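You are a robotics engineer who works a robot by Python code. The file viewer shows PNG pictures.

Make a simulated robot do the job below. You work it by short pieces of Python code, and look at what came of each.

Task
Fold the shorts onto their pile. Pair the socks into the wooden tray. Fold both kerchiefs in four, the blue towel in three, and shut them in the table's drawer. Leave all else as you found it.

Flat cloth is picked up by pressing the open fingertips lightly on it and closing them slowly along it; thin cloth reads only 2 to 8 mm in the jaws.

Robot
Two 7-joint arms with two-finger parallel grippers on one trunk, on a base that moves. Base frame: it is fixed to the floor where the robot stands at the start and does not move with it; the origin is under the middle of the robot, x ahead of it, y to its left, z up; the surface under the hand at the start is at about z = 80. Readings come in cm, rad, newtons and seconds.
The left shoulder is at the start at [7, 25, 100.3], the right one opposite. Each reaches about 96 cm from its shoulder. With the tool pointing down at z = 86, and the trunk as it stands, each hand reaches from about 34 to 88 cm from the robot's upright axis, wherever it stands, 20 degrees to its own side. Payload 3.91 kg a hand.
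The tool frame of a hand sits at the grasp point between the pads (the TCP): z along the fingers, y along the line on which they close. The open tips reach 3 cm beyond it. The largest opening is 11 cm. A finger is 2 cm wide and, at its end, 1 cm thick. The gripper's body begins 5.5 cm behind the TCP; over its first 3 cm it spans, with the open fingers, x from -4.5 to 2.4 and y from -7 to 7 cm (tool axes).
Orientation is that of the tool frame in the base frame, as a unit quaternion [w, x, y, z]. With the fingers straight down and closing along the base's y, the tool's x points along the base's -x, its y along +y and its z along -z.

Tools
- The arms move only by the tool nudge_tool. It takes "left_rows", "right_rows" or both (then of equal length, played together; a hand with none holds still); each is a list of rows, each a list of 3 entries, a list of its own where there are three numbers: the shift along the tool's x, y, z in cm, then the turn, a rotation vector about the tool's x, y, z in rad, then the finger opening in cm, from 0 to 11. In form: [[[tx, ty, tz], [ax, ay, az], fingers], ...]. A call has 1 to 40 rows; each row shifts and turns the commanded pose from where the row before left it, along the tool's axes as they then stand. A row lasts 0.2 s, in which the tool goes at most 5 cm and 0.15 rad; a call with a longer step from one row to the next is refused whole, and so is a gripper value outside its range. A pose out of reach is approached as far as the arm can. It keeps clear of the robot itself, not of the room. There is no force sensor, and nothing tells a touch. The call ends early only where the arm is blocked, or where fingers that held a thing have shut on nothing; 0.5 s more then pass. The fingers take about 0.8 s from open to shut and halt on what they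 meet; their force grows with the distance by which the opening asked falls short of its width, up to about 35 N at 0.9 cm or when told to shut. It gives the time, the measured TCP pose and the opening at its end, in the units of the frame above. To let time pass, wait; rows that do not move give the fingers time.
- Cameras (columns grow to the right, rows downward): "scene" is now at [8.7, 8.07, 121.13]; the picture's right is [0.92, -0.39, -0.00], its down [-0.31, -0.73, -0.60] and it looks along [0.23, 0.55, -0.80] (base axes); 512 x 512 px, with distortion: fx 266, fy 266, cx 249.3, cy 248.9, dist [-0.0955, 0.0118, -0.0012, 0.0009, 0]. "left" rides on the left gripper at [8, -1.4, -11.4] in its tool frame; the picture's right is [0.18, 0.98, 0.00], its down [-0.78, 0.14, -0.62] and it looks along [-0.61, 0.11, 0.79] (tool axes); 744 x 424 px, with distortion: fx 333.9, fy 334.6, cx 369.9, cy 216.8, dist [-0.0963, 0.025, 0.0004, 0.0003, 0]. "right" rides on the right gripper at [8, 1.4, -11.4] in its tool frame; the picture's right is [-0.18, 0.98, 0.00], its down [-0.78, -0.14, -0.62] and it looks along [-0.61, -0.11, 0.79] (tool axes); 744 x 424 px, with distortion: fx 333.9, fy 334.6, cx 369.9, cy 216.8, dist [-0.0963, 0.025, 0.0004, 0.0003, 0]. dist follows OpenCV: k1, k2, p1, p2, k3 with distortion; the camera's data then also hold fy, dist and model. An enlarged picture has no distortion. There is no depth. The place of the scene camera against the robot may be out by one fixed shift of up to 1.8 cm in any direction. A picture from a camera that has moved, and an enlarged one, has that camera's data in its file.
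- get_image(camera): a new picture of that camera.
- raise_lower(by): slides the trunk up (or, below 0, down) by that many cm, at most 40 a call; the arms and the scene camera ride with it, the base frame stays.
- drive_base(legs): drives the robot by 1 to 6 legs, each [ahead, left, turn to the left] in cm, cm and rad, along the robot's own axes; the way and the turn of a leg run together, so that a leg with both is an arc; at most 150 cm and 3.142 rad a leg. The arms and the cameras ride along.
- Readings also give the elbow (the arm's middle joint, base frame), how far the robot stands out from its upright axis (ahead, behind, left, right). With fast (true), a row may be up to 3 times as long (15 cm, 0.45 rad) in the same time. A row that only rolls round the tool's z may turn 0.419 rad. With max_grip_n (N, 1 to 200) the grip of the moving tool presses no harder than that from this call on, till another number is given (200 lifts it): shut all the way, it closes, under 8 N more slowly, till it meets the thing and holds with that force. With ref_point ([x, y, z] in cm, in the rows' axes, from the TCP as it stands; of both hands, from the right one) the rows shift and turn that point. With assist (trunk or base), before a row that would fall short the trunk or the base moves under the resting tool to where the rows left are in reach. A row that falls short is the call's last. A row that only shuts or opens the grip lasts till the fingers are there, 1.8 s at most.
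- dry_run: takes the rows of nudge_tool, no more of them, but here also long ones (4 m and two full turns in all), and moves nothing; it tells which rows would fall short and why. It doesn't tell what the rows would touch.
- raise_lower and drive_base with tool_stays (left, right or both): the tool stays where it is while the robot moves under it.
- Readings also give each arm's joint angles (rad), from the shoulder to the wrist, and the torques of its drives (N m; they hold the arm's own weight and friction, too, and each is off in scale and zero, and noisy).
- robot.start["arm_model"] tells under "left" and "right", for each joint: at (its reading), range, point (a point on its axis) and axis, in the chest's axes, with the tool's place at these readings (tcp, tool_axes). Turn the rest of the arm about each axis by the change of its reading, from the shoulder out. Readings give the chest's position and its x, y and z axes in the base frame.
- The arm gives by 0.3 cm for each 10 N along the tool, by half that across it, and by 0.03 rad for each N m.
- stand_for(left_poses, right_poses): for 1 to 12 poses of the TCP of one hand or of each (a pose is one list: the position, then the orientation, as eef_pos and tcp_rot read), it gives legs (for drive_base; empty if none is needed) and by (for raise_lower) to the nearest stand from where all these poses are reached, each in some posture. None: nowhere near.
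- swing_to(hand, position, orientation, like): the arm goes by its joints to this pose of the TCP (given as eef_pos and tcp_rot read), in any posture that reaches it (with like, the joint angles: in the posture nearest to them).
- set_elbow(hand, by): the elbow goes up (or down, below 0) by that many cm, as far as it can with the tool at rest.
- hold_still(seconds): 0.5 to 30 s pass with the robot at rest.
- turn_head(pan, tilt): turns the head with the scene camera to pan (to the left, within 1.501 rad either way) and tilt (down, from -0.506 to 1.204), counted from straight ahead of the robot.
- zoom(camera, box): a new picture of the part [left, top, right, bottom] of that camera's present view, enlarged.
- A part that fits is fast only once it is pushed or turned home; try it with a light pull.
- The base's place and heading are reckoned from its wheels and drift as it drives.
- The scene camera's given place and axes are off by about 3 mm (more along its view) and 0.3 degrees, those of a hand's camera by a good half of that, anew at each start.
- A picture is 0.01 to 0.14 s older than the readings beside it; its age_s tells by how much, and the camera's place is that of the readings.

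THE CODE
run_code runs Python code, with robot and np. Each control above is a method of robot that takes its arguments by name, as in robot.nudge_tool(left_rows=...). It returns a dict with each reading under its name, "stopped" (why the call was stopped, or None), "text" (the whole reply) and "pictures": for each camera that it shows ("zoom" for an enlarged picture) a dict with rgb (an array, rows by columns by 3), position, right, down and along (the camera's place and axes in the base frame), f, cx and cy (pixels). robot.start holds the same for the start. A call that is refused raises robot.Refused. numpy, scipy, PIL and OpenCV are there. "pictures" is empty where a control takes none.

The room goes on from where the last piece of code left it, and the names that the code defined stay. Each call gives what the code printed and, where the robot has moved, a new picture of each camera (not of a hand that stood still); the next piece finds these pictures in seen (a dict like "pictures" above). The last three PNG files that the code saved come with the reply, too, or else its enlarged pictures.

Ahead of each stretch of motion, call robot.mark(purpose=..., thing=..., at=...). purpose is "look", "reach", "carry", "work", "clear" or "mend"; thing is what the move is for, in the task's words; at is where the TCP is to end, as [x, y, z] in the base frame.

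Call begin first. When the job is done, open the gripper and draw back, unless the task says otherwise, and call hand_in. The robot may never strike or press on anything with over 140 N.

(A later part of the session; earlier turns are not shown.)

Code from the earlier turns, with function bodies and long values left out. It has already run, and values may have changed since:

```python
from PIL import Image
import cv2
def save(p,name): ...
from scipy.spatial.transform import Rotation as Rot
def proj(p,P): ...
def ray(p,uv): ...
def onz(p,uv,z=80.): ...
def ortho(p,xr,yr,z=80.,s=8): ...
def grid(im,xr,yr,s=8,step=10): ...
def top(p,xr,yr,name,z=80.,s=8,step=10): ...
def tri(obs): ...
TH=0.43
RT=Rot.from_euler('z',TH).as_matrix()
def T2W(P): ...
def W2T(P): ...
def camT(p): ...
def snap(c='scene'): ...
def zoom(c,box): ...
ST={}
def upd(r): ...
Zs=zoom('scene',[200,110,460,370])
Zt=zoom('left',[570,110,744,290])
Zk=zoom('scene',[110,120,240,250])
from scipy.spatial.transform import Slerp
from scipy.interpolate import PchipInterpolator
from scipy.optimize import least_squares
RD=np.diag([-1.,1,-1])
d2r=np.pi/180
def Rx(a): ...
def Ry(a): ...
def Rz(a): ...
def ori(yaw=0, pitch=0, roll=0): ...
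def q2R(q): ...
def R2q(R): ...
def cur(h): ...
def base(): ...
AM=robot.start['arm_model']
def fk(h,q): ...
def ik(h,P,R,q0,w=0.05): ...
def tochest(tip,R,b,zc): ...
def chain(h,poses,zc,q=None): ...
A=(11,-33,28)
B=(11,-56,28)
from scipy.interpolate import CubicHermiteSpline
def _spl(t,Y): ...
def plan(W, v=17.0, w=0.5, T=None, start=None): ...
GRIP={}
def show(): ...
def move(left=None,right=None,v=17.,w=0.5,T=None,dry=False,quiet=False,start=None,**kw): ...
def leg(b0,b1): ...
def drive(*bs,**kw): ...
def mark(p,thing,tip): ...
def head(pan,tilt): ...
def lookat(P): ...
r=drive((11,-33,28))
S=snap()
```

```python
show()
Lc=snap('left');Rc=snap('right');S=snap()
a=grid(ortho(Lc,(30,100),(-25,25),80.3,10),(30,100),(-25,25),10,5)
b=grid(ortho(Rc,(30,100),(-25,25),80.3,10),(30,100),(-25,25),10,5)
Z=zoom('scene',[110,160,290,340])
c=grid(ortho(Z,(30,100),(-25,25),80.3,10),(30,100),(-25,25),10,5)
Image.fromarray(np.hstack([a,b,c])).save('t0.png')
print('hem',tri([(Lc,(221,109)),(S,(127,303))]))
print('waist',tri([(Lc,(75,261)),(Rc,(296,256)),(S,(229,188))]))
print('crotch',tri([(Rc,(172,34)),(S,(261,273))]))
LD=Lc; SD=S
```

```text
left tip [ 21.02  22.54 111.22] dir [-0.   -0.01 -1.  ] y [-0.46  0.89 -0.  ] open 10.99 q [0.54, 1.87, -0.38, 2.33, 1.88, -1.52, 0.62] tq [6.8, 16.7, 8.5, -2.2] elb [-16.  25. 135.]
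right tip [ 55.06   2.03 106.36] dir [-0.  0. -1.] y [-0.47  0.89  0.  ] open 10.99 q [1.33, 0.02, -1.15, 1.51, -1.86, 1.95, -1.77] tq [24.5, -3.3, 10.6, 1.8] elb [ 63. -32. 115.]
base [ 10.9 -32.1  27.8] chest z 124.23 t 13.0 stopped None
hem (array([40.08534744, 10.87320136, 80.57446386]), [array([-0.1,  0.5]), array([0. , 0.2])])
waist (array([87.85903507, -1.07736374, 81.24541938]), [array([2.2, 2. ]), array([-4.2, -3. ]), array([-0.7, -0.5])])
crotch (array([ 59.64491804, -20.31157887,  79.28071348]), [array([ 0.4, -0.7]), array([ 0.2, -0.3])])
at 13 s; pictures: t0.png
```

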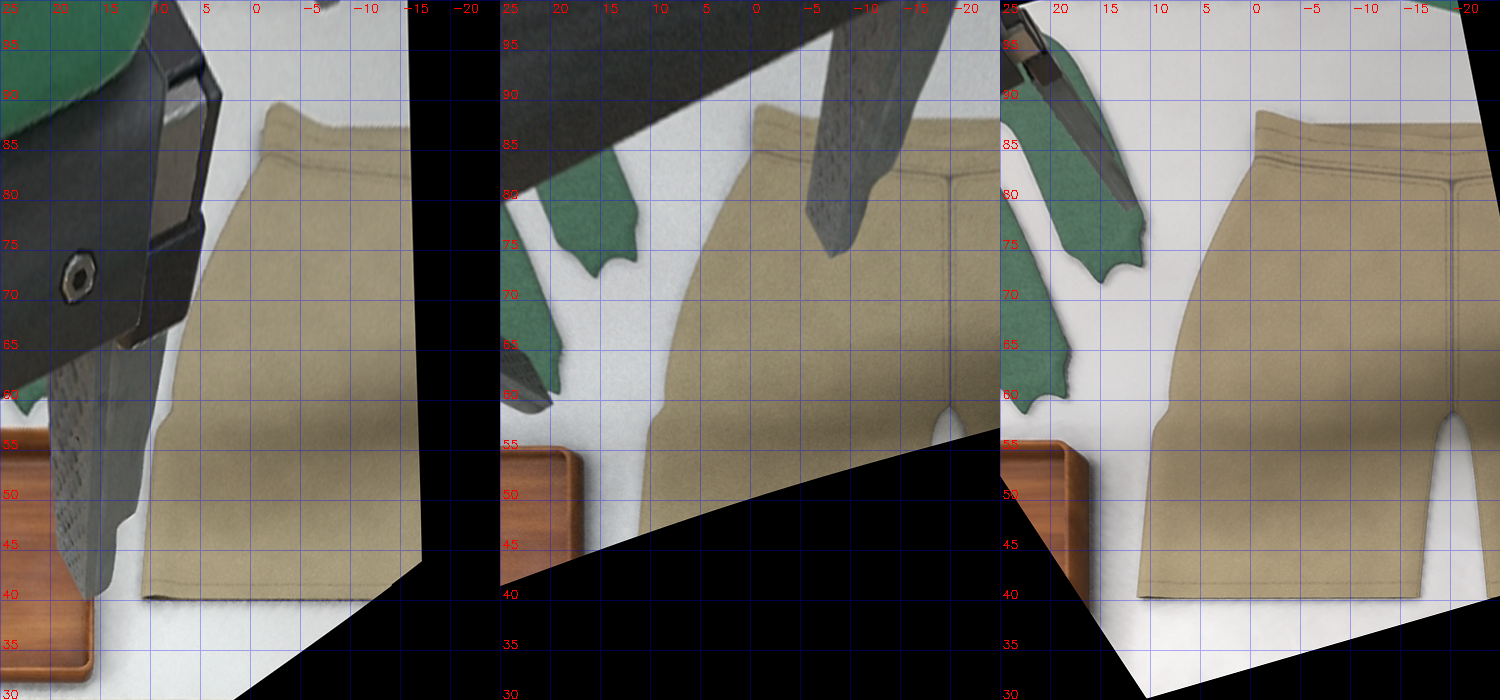

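```python
RL=ori(0,15,0); RR=ori(0,25,0)
L=[((38,11,93),ori(5,12),6.5),((43.3,8.5,82.5),RL,5.5)]
R=[((80,-2,91),ori(5,20),6.5),((86,-2.7,82.5),RR,5.5)]
move(L,R,dry=True)
mark('reach','shorts',(86,-2.7,80))
move(L,R)
```

```text
13 every row is in reach
left err [-0.03 -0.14  0.09] rot err 0.1; right err [ 0.04 -0.06  0.12] rot err 0.2; rows 13
left tip [43.27  8.36 82.59] dir [ 0.26 -0.   -0.97] y [-0.  1. -0.] open 5.6 q [0.44, 0.81, -0.83, 2.14, 0.75, -1.51, 0.49] tq [14.7, 9.0, 7.6, 5.8] elb [ 4. 24. 99.]
right tip [86.04 -2.76 82.62] dir [ 0.42  0.   -0.91] y [0. 1. 0.] open 5.6 q [1.25, 0.14, -1.57, 0.91, -2.24, 1.23, -1.74] tq [28.9, -2.8, 9.0, 0.4] elb [ 64. -37. 112.]
base [ 10.9 -32.1  27.8] chest z 124.39 t 16.7 stopped None
at 17 s; pictures: scene, right, left
```

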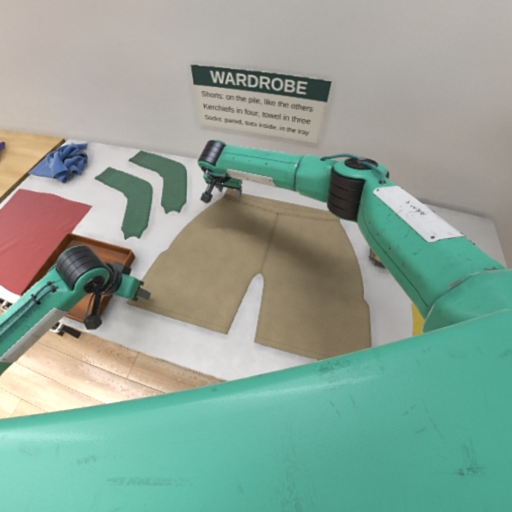

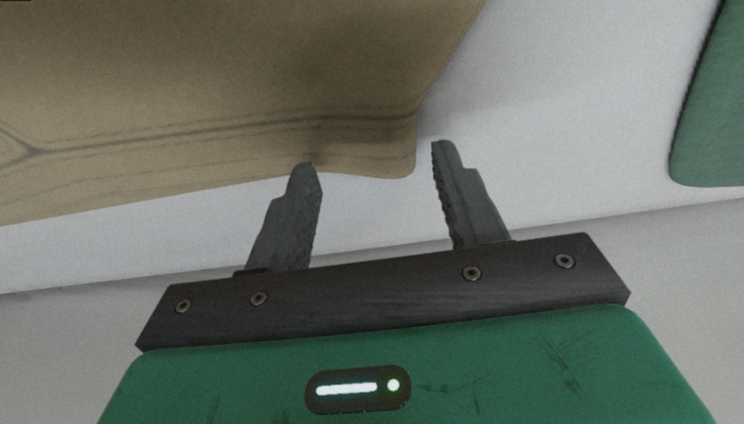

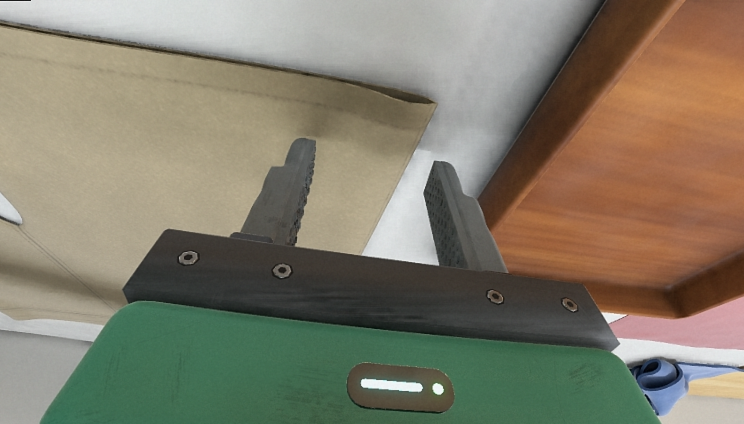

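```python
L2=snap('left');R2=snap('right')
print('hem',tri([(Lc,(221,109)),(L2,(437,103))]))
print('seam',tri([(Rc,(177,195)),(R2,(37,152))]))
print('waist seam end',tri([(Rc,(302,239)),(R2,(417,112))]))
def fingers(h,p,dz=0,tip=None,g=None):
    P,R,gg=cur(h); g=gg if g is None else g
    P=(P if tip is None else np.asarray(tip,float))+[0,0,dz]
    out=[]
    for s in(-1,1):
        out.append(np.array([P+R@np.array([x,s*(g/2+y),0]) for x,y in((-1,0),(1,0),(1,1),(-1,1))]))
    return out
def overlay(h,p,z=80.,name=None,tip=None,g=None):
    im=np.asarray(p['rgb']).astype(np.uint8).copy()
    t0=cur(h)[0] if tip is None else np.asarray(tip,float)
    for F in fingers(h,p): cv2.polylines(im,[proj(p,F).astype(np.int32)],True,(255,255,0),1)
    for F in fingers(h,p,0,np.r_[t0[:2],z],g): cv2.polylines(im,[proj(p,F).astype(np.int32)],True,(255,0,0),1)
    if name: Image.fromarray(im).save(name)
    return im
Image.fromarray(np.vstack([overlay('left',L2,80.2),overlay('right',R2,80.4)])).save('t0.png')
```

```text
hem (array([39.99302523, 10.88082589, 80.95950951]), [array([-0.8,  1. ]), array([ 1.3, -3.8])])
seam (array([ 82.49936642, -19.84685307,  80.3669976 ]), [array([-0.5,  1.5]), array([-2.2, -4.4])])
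waist seam end (array([ 8.50171449e+01, -8.14578634e-02,  8.05676488e+01]), [array([-0.6,  0.4]), array([ 1.2, -1.9])])
at 17 s; pictures: t0.png
```

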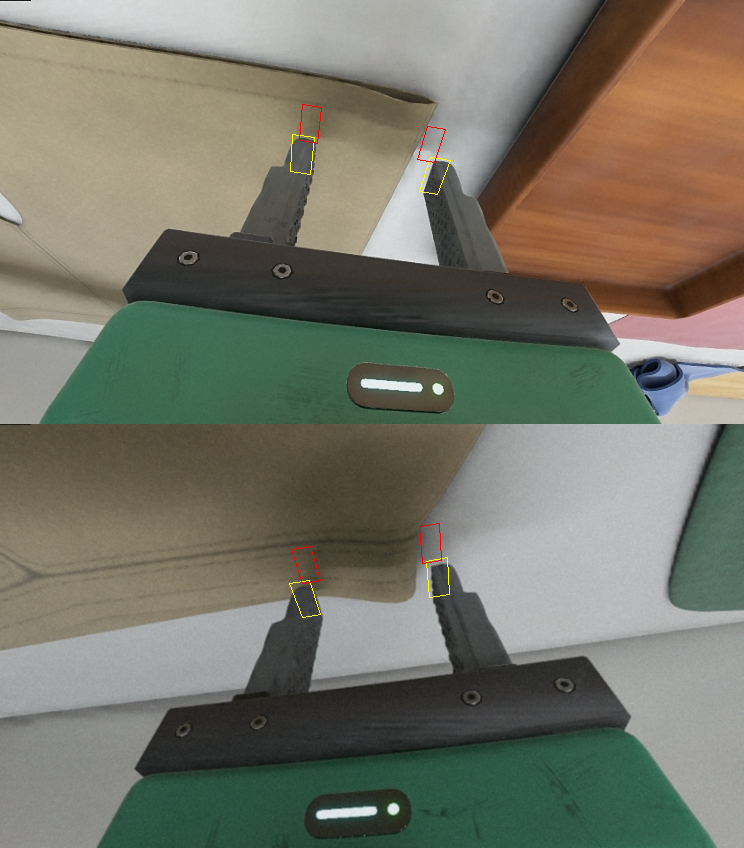

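```python
q0={h:np.array(ST[h+'_joint torques']) for h in('left','right')}
move([((43.3,8.7,80.2),RL,5.5)],[((86,-2.6,80.3),RR,5.5)],T=[0.8])
for h in q0: print(np.round(np.array(ST[h+'_joint torques'])-q0[h],1))
def jac(h):
    q=ST[h+'_joint angles'];p,r,pts,ax=fk(h,q); return np.array([np.cross(ax[i],p+3*r[:,2]-pts[i]) for i in range(7)])/100
for h in q0: print('tq per 10N up',np.round(-10*jac(h)[:,2],1))
```

```text
left err [-0.03 -0.01  0.23] rot err 0.1; right err [-0.04 -0.11  0.52] rot err 0.5; rows 4
left tip [43.27  8.69 80.43] dir [ 0.26 -0.   -0.97] y [-0.  1. -0.] open 5.63 q [0.41, 0.81, -0.84, 2.1, 0.72, -1.46, 0.46] tq [12.3, 10.2, 5.5, 4.1] elb [ 4. 24. 99.]
right tip [85.96 -2.71 80.82] dir [ 0.43 -0.   -0.9 ] y [-0.    1.   -0.01] open 5.6 q [1.23, 0.12, -1.58, 0.85, -2.25, 1.2, -1.75] tq [22.9, -1.5, 6.0, 0.1] elb [ 63. -36. 111.]
base [ 10.9 -32.1  27.8] chest z 124.43 t 17.8 stopped None
[-2.4  1.2 -2.2 -1.7 -0.2 -0.6 -0.1]
[-6.   1.3 -3.  -0.4  0.9 -0.1  0.1]
tq per 10N up [-4.1  0.4 -3.  -2.8  0.3 -0.5 -0. ]
tq per 10N up [-7.3  0.6 -2.4 -0.6  0.9  0.2  0. ]
at 18 s; pictures: scene, right, left
```

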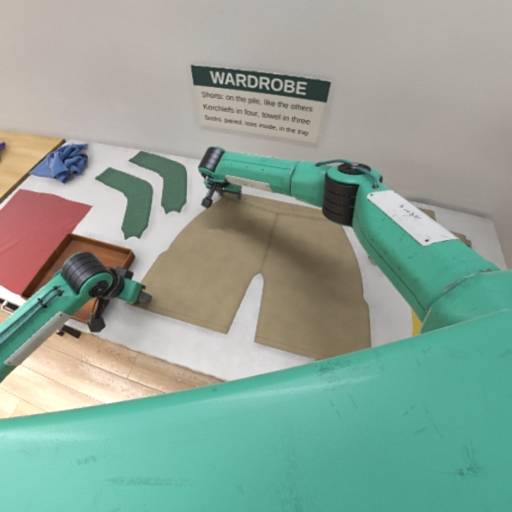

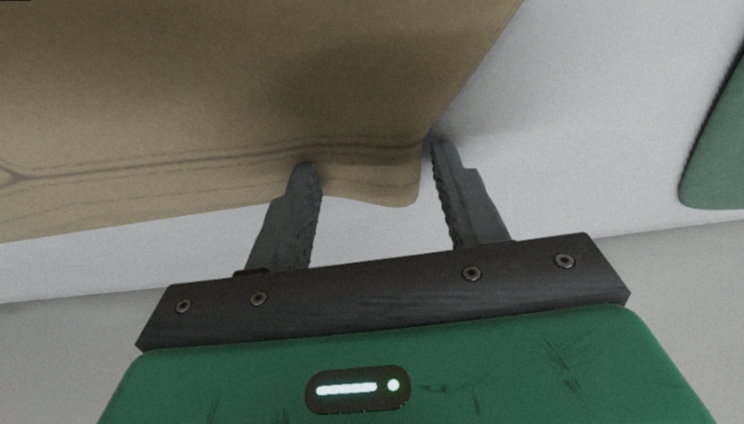

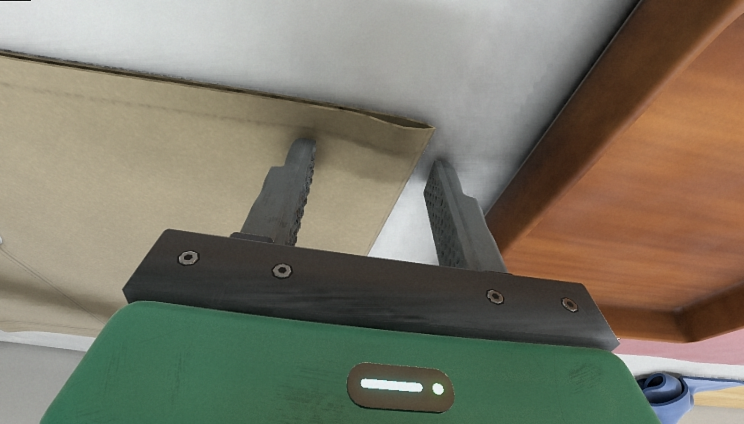

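```python
def force(h,tq0):
    J=jac(h); d=np.array(ST[h+'_joint torques'])-tq0
    a=-J[:,2]; return float(a@d/(a@a))
pl,pr=cur('left')[0],cur('right')[0]
mark('reach','shorts',pr+[0,-1.5,0])
move([(pl+[0,-1.5,-0.05],cur('left')[1],0),(None,None,0)],[(pr+[0,-1.5,0],cur('right')[1],0),(None,None,0)],T=[1.8,0.4])
print([force(h,q0[h]) for h in q0])
```

```text
left err [0.08 0.2  0.12] rot err 0.4; right err [-0.1   0.32  0.04] rot err 0.5; rows 11
left tip [43.35  7.39 80.51] dir [ 0.26  0.   -0.96] y [-0.  1.  0.] open 1.08 q [0.41, 0.78, -0.85, 2.11, 0.7, -1.48, 0.49] tq [10.9, 8.2, 4.3, 4.8] elb [ 4. 23. 98.]
right tip [85.86 -3.89 80.86] dir [ 0.43  0.   -0.9 ] y [-0.01  1.    0.  ] open 0.53 q [1.22, 0.17, -1.56, 0.93, -2.28, 1.22, -1.74] tq [19.2, 1.2, 5.9, -0.9] elb [ 64. -38. 110.]
base [ 10.9 -32.1  27.8] chest z 124.21 t 20.2 stopped None
[8.379852211428453, 13.552435290778208]
at 20 s; pictures: scene, right, left
```

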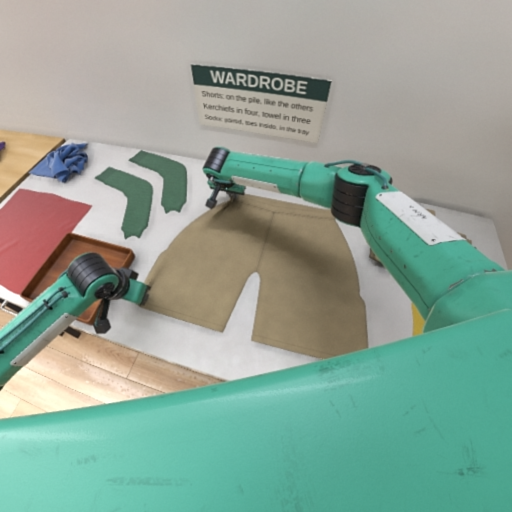

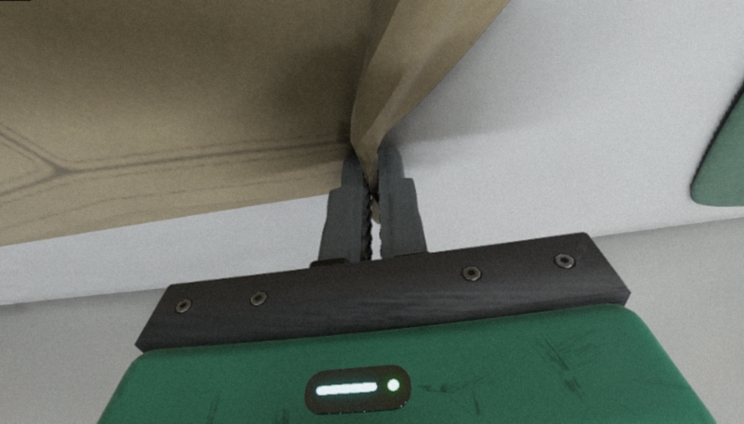

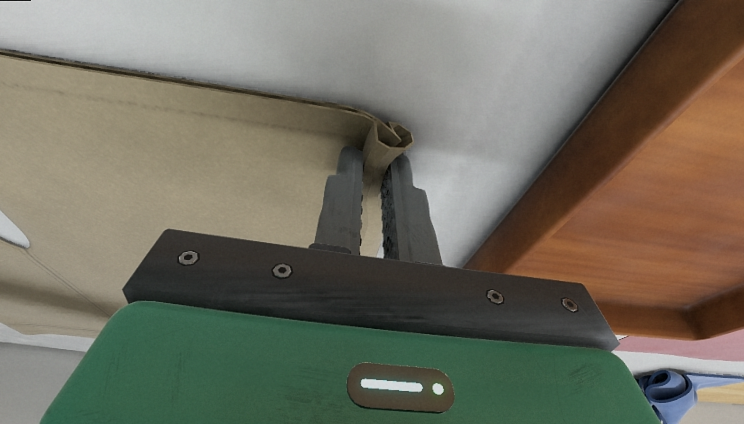

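```python
CMD={}
_plan=plan
def move(left=None,right=None,v=17.,w=0.5,T=None,dry=False,quiet=False,**kw):
    W={h:l for h,l in(('left',left),('right',right)) if l}
    rows,seq=_plan(W,v,w,T,{h:CMD[h] for h in W if h in CMD}); N=len(next(iter(rows.values())))
    if dry:
        t=robot.dry_run(**{k:r[:40] for k,r in rows.items()})['text']; print('dry',N,t); return t.startswith('every row')
    for i in range(0,N,40):
        r=upd(robot.nudge_tool(**{k:x[i:i+40] for k,x in rows.items()},**kw))
        for h in W: GRIP[h]=rows[h+'_rows'][min(N,i+40)-1][2]
        if r['stopped']: print('STOPPED',r['stopped']); break
    for h in W:
        if r['stopped']: CMD.pop(h,None)
        else: CMD[h]=seq[h][-1]
    if not quiet:
        for h in W: print(h,'err',np.round(cur(h)[0]-seq[h][-1][0],2),'rot err %.1f'%(Rot.from_matrix(cur(h)[1].T@seq[h][-1][1]).magnitude()/d2r),end='; ')
        print('rows',N); show()
    return r
def drive(*bs,**kw):
    b=[base()]+list(bs); CMD.clear()
    r=upd(robot.drive_base(legs=[leg(b[i],b[i+1]) for i in range(len(bs))],**kw)); show(); return r
def trunk(by,**kw):
    CMD.clear(); r=upd(robot.raise_lower(by=by,**kw)); show(); return r
CMD['left']=(np.array([43.3,7.34,80.06]),RL,0);CMD['right']=(np.array([86,-4.04,80.18]),RR,0)
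Z=zoom('scene',[130,160,390,420]); top(Z,(30,100),(-60,20),'t0.png',z=80.3,s=10,step=5)
mark('work','shorts',(86,-9,88))
L=[((43.4,3.5,86),RL,0),((43.6,-9,96.5),Rx(8)@RL,0)]
R=[((86,-5.5,83.5),RR,0),((85.8,-9.2,89),Rx(8)@RR,0)]
if move(L,R,dry=True,v=13): move(L,R,v=13)
```

```text
dry 9 every row is in reach
left err [ 0.03 -0.18  0.02] rot err 0.2; right err [-0.1  -0.13  0.08] rot err 0.2; rows 9
left tip [43.63 -9.18 96.52] dir [ 0.26  0.14 -0.96] y [-0.    0.99  0.14] open 0.88 q [0.98, 0.41, -1.27, 2.36, 0.88, -2.02, 1.16] tq [19.0, 1.0, 7.8, 3.8] elb [ 27.  20. 104.]
right tip [85.7  -9.33 89.08] dir [ 0.42  0.13 -0.9 ] y [-0.    0.99  0.14] open 0.53 q [1.28, 0.44, -1.49, 1.34, -2.25, 1.26, -1.64] tq [28.3, -0.4, 11.1, 1.4] elb [ 67. -48. 114.]
base [ 10.9 -32.1  27.8] chest z 124.29 t 23.2 stopped None
at 23 s; pictures: scene, right, left, t0.png
```

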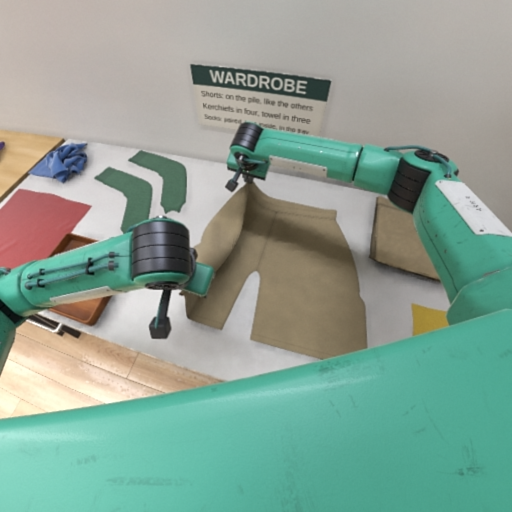

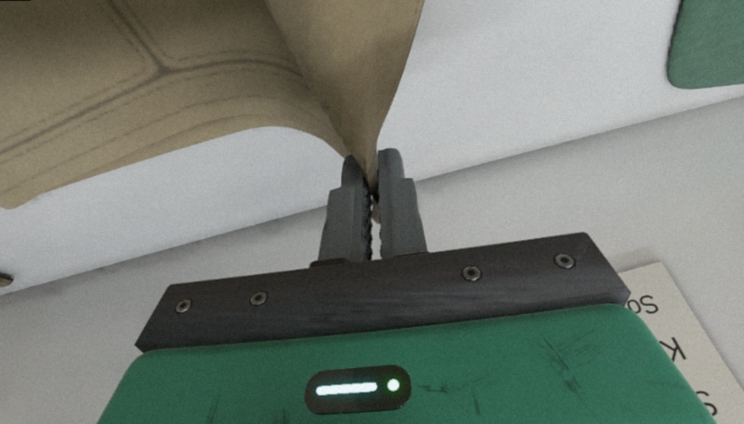

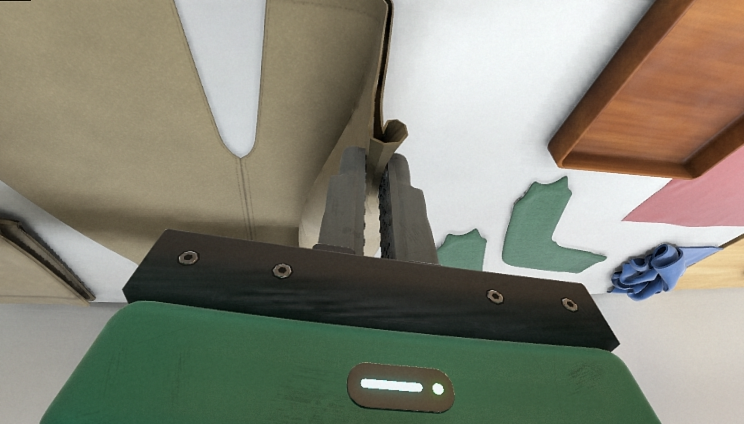

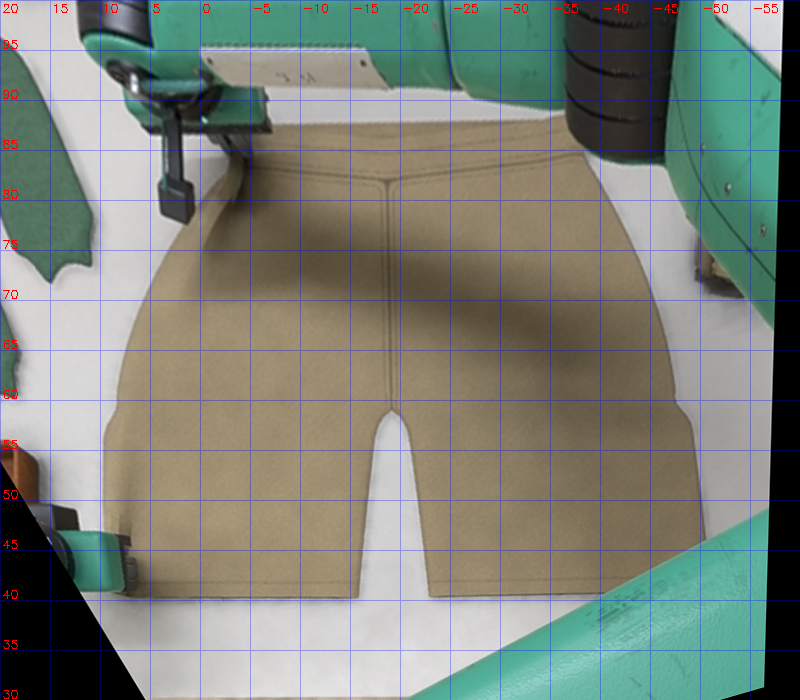

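```python
b=base(); mark('work','shorts',(86,-29,89))
drive((b[0],b[1]-20,b[2]))
S=snap();Lc=snap('left');Rc=snap('right')
xr,yr=(30,100),(-60,-5)
Image.fromarray(np.hstack([grid(ortho(c,xr,yr,80.3,9),xr,yr,9,5) for c in(Lc,Rc,S)])).save('t0.png')
```

```text
left tip [ 43.62 -28.73  96.5 ] dir [ 0.26  0.14 -0.96] y [-0.    0.99  0.14] open 0.88 q [0.98, 0.41, -1.27, 2.36, 0.88, -2.02, 1.16] tq [19.4, 1.2, 8.1, 3.8] elb [ 27.   1. 104.]
right tip [ 85.73 -28.87  89.08] dir [ 0.42  0.13 -0.9 ] y [-0.    0.99  0.14] open 0.53 q [1.28, 0.44, -1.49, 1.34, -2.25, 1.26, -1.64] tq [28.0, -0.3, 10.8, 1.4] elb [ 67. -68. 114.]
base [ 10.6 -51.7  27.7] chest z 124.28 t 26.2 stopped None
at 26 s; pictures: scene, right, left, t0.png
```

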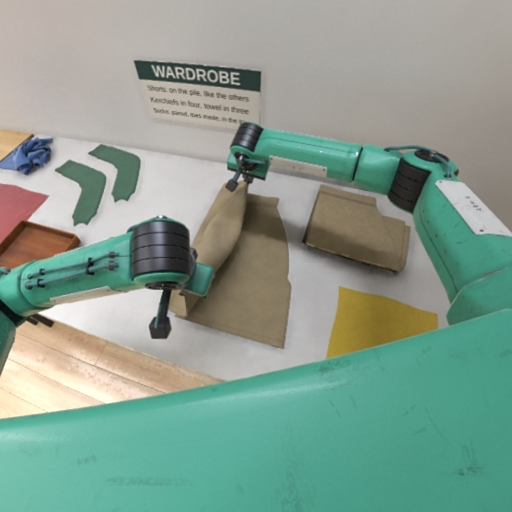

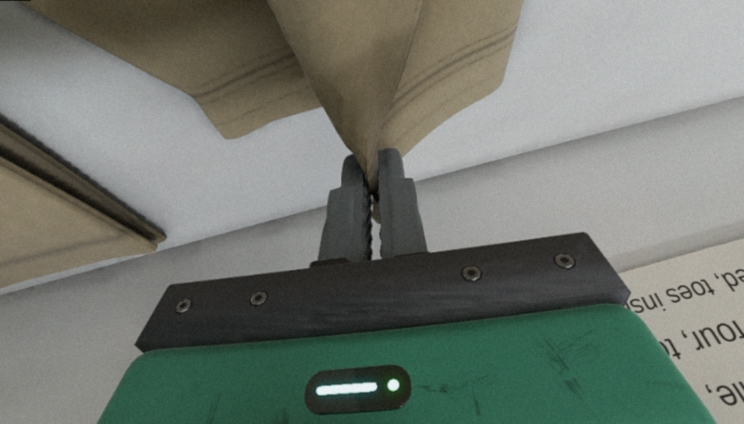

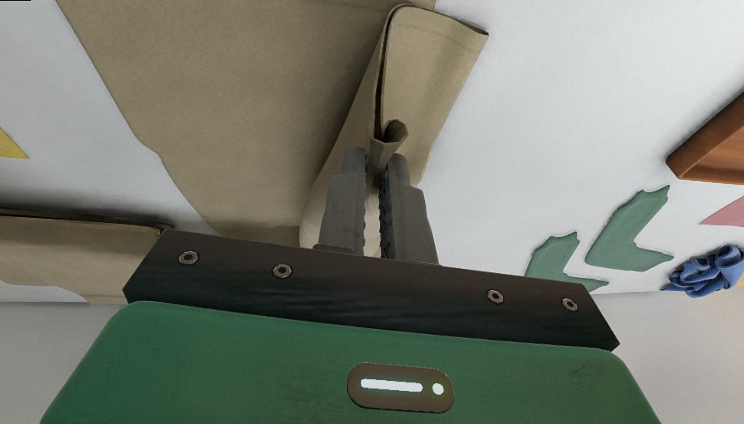

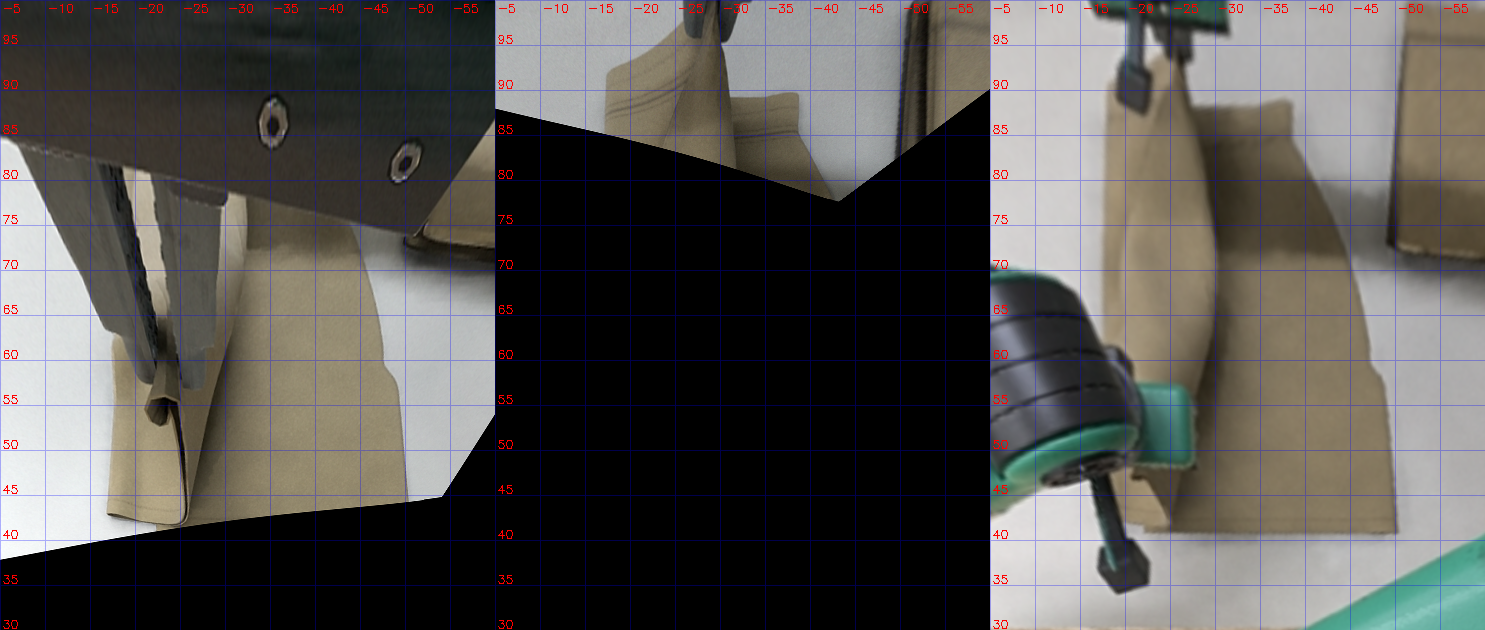

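```python
RLe=Rx(30)@ori(0,20,0); RRe=Rx(30)@RR
L=[((43.8,-39,88.5),Rx(20)@ori(0,20,0),0),((43.9,-45.6,82.0),RLe,0)]
R=[((86.2,-31.6,85.6),Rx(20)@RR,0),((86.4,-33.4,82.2),RRe,0)]
mark('work','shorts',(86.4,-33.4,82))
if move(L,R,dry=True,v=12): move(L,R,v=12)
```

```text
dry 10 every row is in reach
left err [-0.07  0.03 -0.08] rot err 0.3; right err [ 0.02 -0.06 -0.03] rot err 0.1; rows 10
left tip [ 43.83 -45.57  81.92] dir [ 0.34  0.47 -0.82] y [-0.    0.87  0.5 ] open 0.84 q [1.24, -0.29, -2.09, 1.87, 0.91, -1.86, 1.73] tq [17.2, -3.4, 8.8, 4.0] elb [ 43. -21. 111.]
right tip [ 86.42 -33.46  82.17] dir [ 0.42  0.45 -0.79] y [-0.    0.87  0.5 ] open 0.53 q [1.05, 0.66, -1.42, 1.45, -2.36, 0.79, -1.53] tq [23.9, 3.3, 11.4, 3.2] elb [ 65. -77. 108.]
base [ 10.6 -51.7  27.7] chest z 124.29 t 29.4 stopped None
at 30 s; pictures: scene, right, left
```

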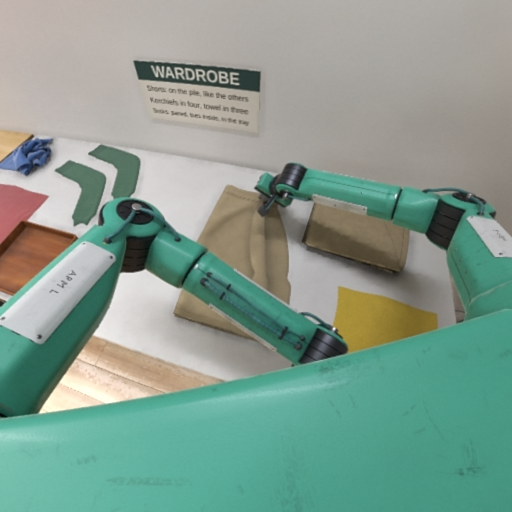

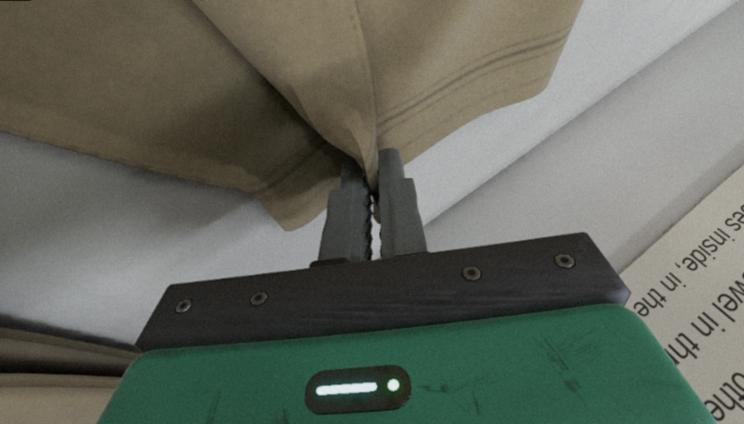

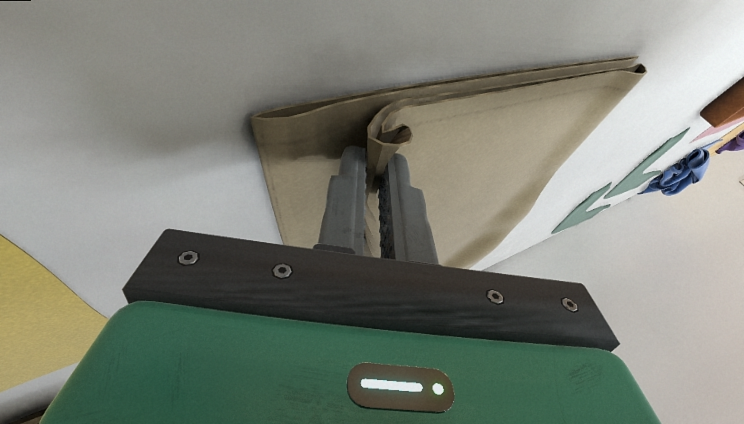

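```python
mark('clear','shorts',(86,-39,87))
L=[((43.9,-46.4,82.4),Rx(25)@ori(0,20,0),3),((43.9,-49.6,83.0),Rx(15)@ori(0,20,0),4.5),((43.9,-51,86.5),Rx(10)@ori(0,20,0),4.5)]
R=[((86.4,-34.2,82.6),Rx(25)@RR,3),((86.4,-37.6,83.2),Rx(15)@RR,4.5),((86,-39,86.5),Rx(10)@RR,4.5)]
if move(L,R,dry=True,T=[0.7,0.7,0.5]): move(L,R,T=[0.7,0.7,0.5])
```

```text
dry 10 every row is in reach
left err [-0.08  0.04 -0.05] rot err 0.2; right err [-0.05  0.03  0.04] rot err 0.4; rows 10
left tip [ 43.82 -50.96  86.45] dir [ 0.34  0.17 -0.93] y [-0.    0.98  0.18] open 4.51 q [1.25, -0.22, -1.91, 2.0, 0.87, -1.71, 1.77] tq [18.4, -3.2, 9.3, 3.6] elb [ 43. -19. 112.]
right tip [ 85.95 -38.97  86.54] dir [ 0.42  0.16 -0.89] y [0.   0.98 0.18] open 4.55 q [1.2, 0.69, -1.49, 1.54, -2.27, 1.18, -1.63] tq [24.2, 1.3, 10.8, 1.4] elb [ 66. -78. 113.]
base [ 10.6 -51.7  27.7] chest z 124.29 t 32.9 stopped None
at 33 s; pictures: scene, right, left
```

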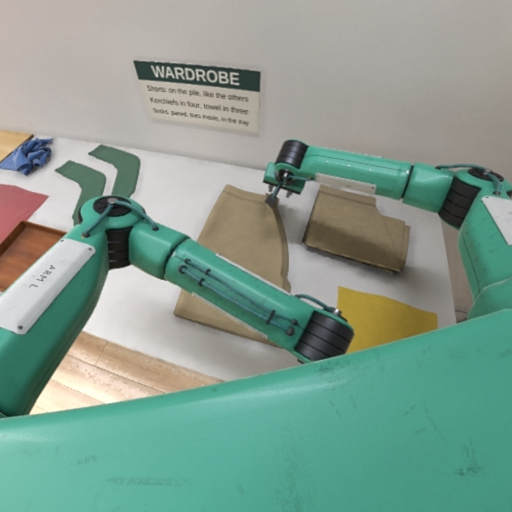

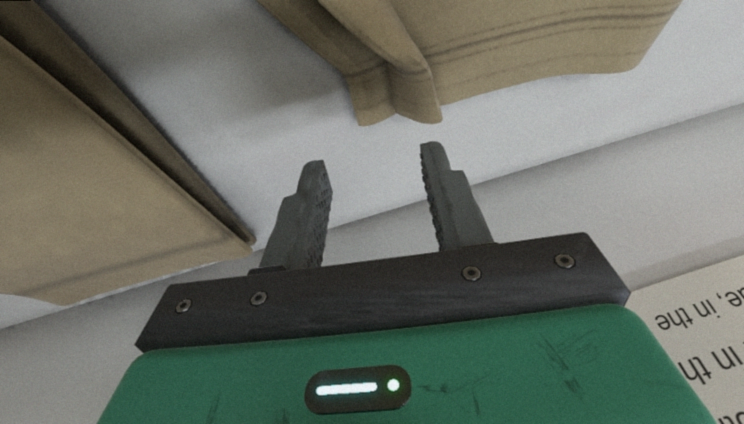

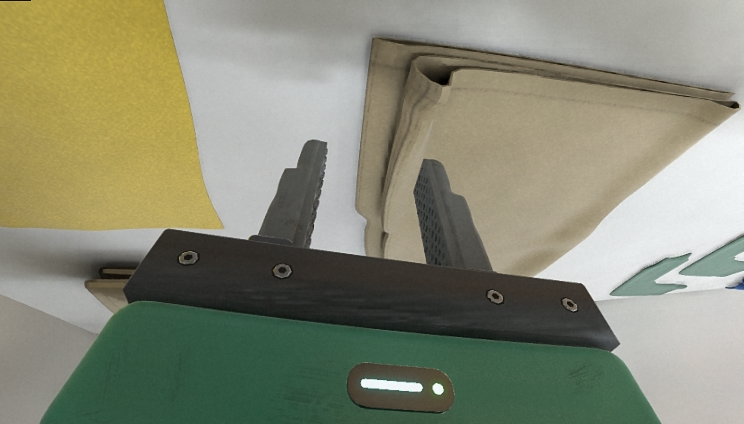

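```python
ZL=zoom('left',[310,20,520,200]);ZR=zoom('right',[290,0,500,150]);Z=zoom('scene',[190,170,330,310])
Lc=snap('left');Rc=snap('right')
a=grid(ortho(Lc,(36,62),(-56,-34),81,20),(36,62),(-56,-34),20,2)
b=grid(ortho(Rc,(70,96),(-46,-24),81,20),(70,96),(-46,-24),20,2)
c=grid(ortho(Z,(52,96),(-52,-16),81,11.82),(52,96),(-52,-16),11.82,4)
save(ZL,'a.png');save(ZR,'b.png')
Image.fromarray(np.hstack([a,b,c[:520]])).save('t0.png')
```

```text
at 33 s; pictures: a.png, b.png, t0.png
```

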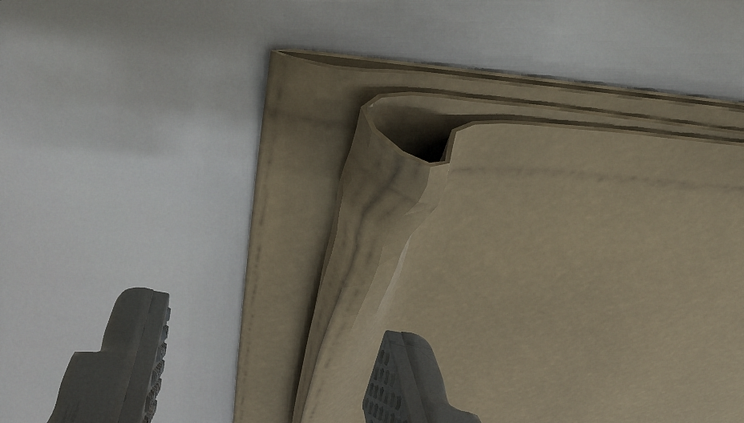

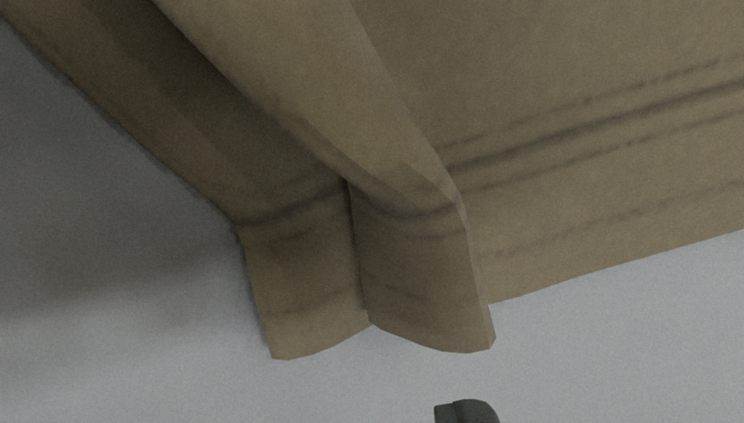

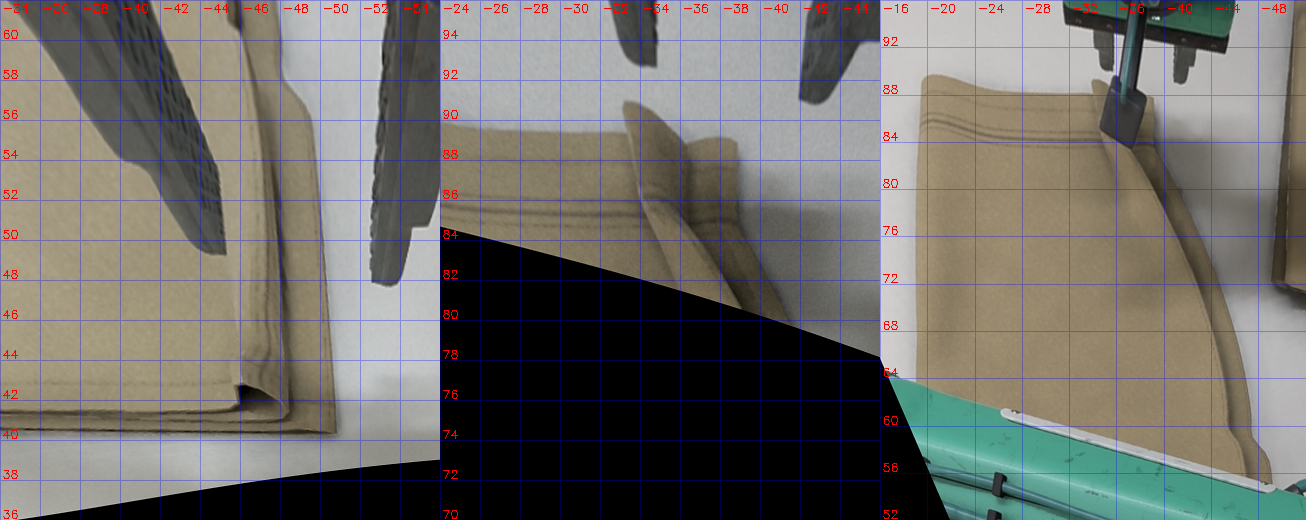

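```python
mark('work','shorts',(86.5,-38.5,81.5))
A=ori(0,20,0)
L=[((43.3,-44,85.5),A,1.5),((43.2,-42.3,82.2),A,1.2),((43.2,-43.8,81.1),A,1.2),((43.0,-50.5,81.0),A,1.2),((43.2,-52,85),A,1.2)]
R=[((86.5,-31.5,86.3),RR,1.5),((86.8,-29.6,82.6),RR,1.2),((86.8,-31,81.45),RR,1.2),((86.8,-38.5,81.35),RR,1.2),((86.5,-40,85.5),RR,1.2)]
T=[0.7,0.5,0.4,1.3,0.5]
if move(L,R,dry=True,T=T): move(L,R,T=T)
```

```text
dry 17 every row is in reach
left err [-0.02  0.01 -0.12] rot err 0.2; right err [-0.04  0.03  0.03] rot err 0.3; rows 17
left tip [ 43.18 -51.99  84.88] dir [ 0.34  0.   -0.94] y [-0.  1.  0.] open 1.12 q [1.19, -0.13, -1.91, 2.05, 0.76, -1.58, 1.79] tq [17.9, -3.0, 9.2, 4.8] elb [ 41. -16. 109.]
right tip [ 86.46 -39.97  85.53] dir [ 0.42  0.   -0.91] y [0. 1. 0.] open 1.15 q [1.25, 0.62, -1.56, 1.47, -2.26, 1.3, -1.68] tq [24.2, 0.7, 10.8, 1.6] elb [ 67. -75. 114.]
base [ 10.6 -51.7  27.7] chest z 124.27 t 36.8 stopped None
at 37 s; pictures: scene, right, left
```

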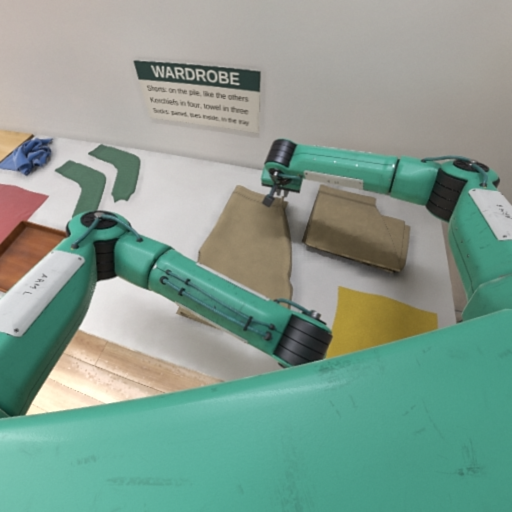

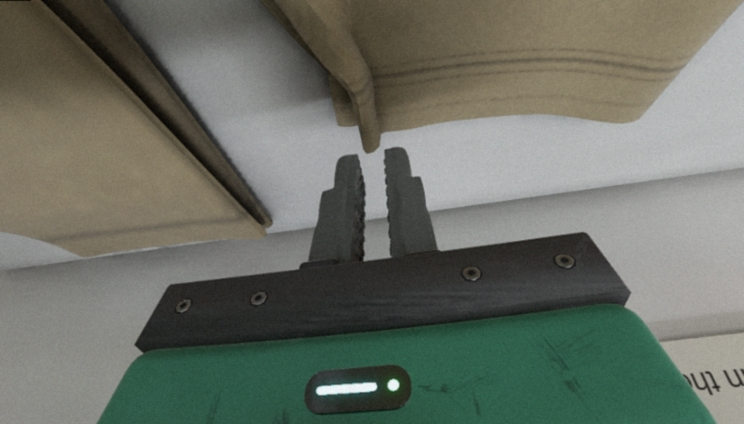

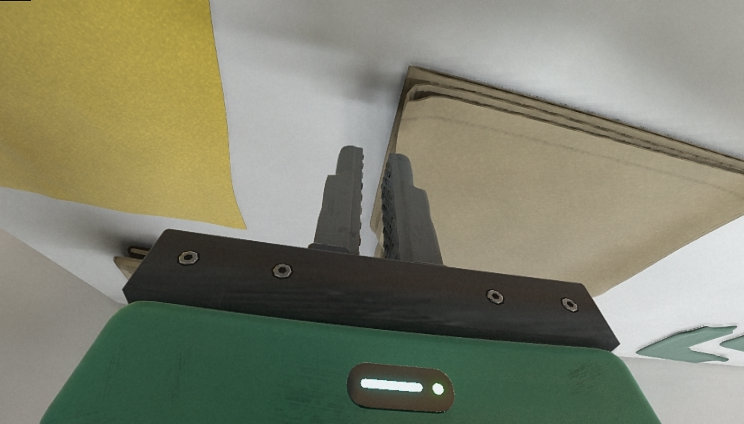

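```python
ZR=zoom('right',[270,0,480,170]);Z=zoom('scene',[170,170,330,330]);Zp2=zoom('scene',[290,165,420,295])
save(ZR,'b.png');save(Z,'a.png')
Lc=snap('left');Rc=snap('right');S=snap()
xr,yr=(36,102),(-82,-14)
Image.fromarray(np.hstack([grid(ortho(c,xr,yr,z,8),xr,yr,8,5) for c,z in((Lc,80.6),(S,80.6),(Zp2,83))])).save('t0.png')
```

```text
at 37 s; pictures: b.png, a.png, t0.png
```

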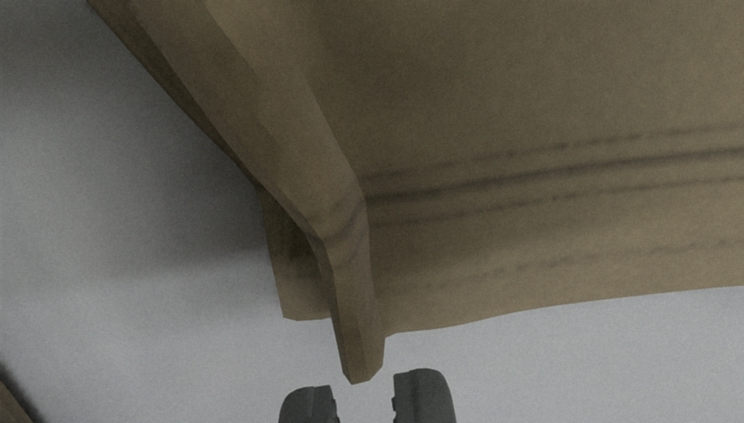

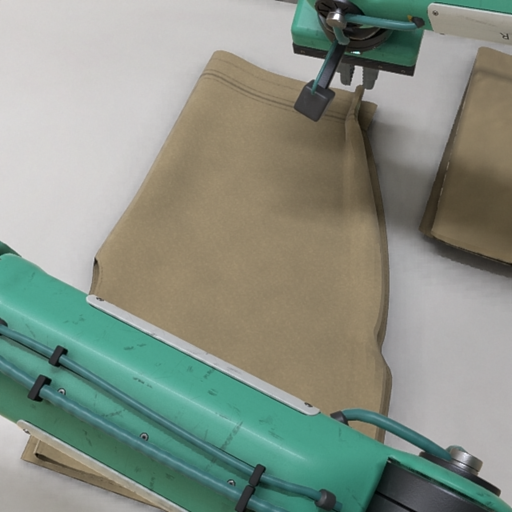

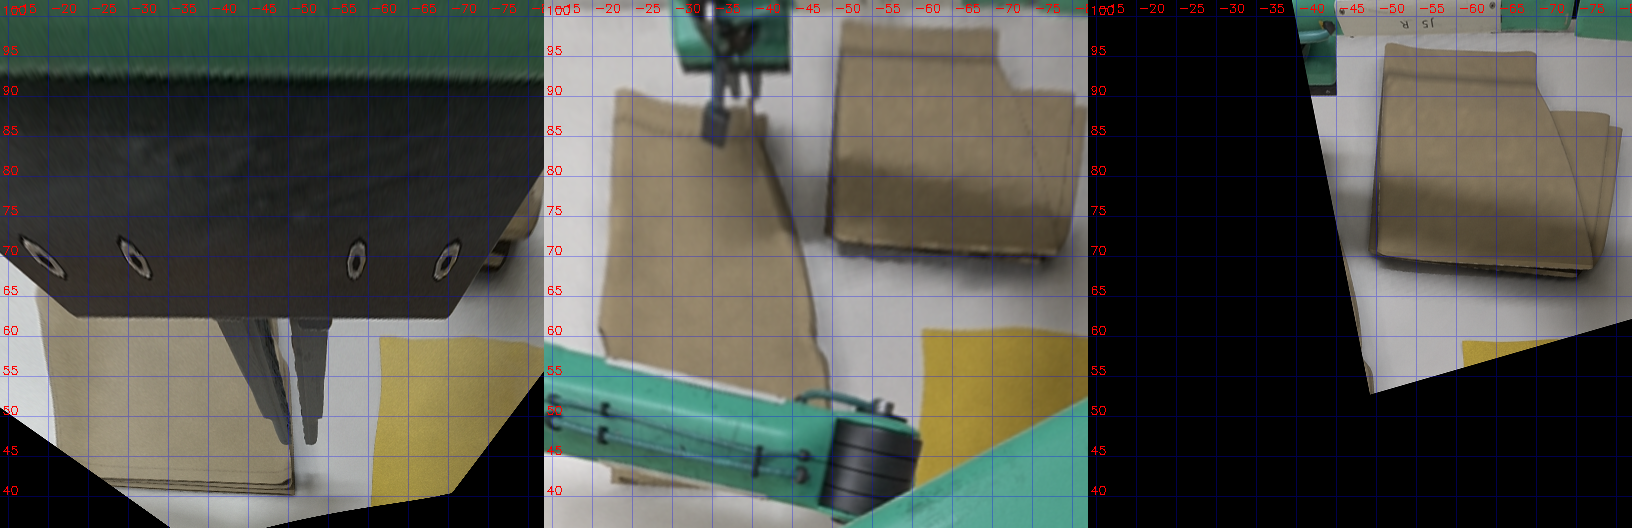

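```python
print('flap tip',tri([(ZR,(357,382)),(Z,(360,87))]))
print('flap base',tri([(ZR,(386,337)),(Z,(353,94))]))
print('low corner',tri([(ZR,(284,319)),(Z,(377,104))]))
print('fold corner',tri([(Rc,(636,121)),(Z,(219,51))]))
print('pile far left',tri([(Rc,(264,233)),(Z,(480,48))]))
print('pile near left',tri([(Lc,(115,258)),(Z,(432,236))]))
save(Zp2,'a.png')
```

```text
flap tip (array([ 85.31277133, -40.09311673,  85.17870344]), [array([-14.1, -16.6]), array([-1.4, -4.1])])
flap base (array([ 85.87053769, -39.44038346,  83.58297736]), [array([-13.1, -19.1]), array([-1.1, -4.7])])
low corner (array([ 88.29931818, -41.99938249,  80.33971923]), [array([ -4.3, -14.1]), array([ 0.4, -3.6])])
fold corner (array([ 89.00332548, -24.41674131,  82.77552527]), [array([ 2.6, -8.1]), array([ 1.8, -4. ])])
pile far left (array([ 97.63157166, -51.15621726,  82.23444414]), [array([-2.3, -2.6]), array([-0.7, -2.8])])
pile near left (array([ 52.93674525, -56.63287932,  94.02051232]), [array([140.4, 120.8]), array([ 80.1, 129.2])])
at 37 s; pictures: a.png
```

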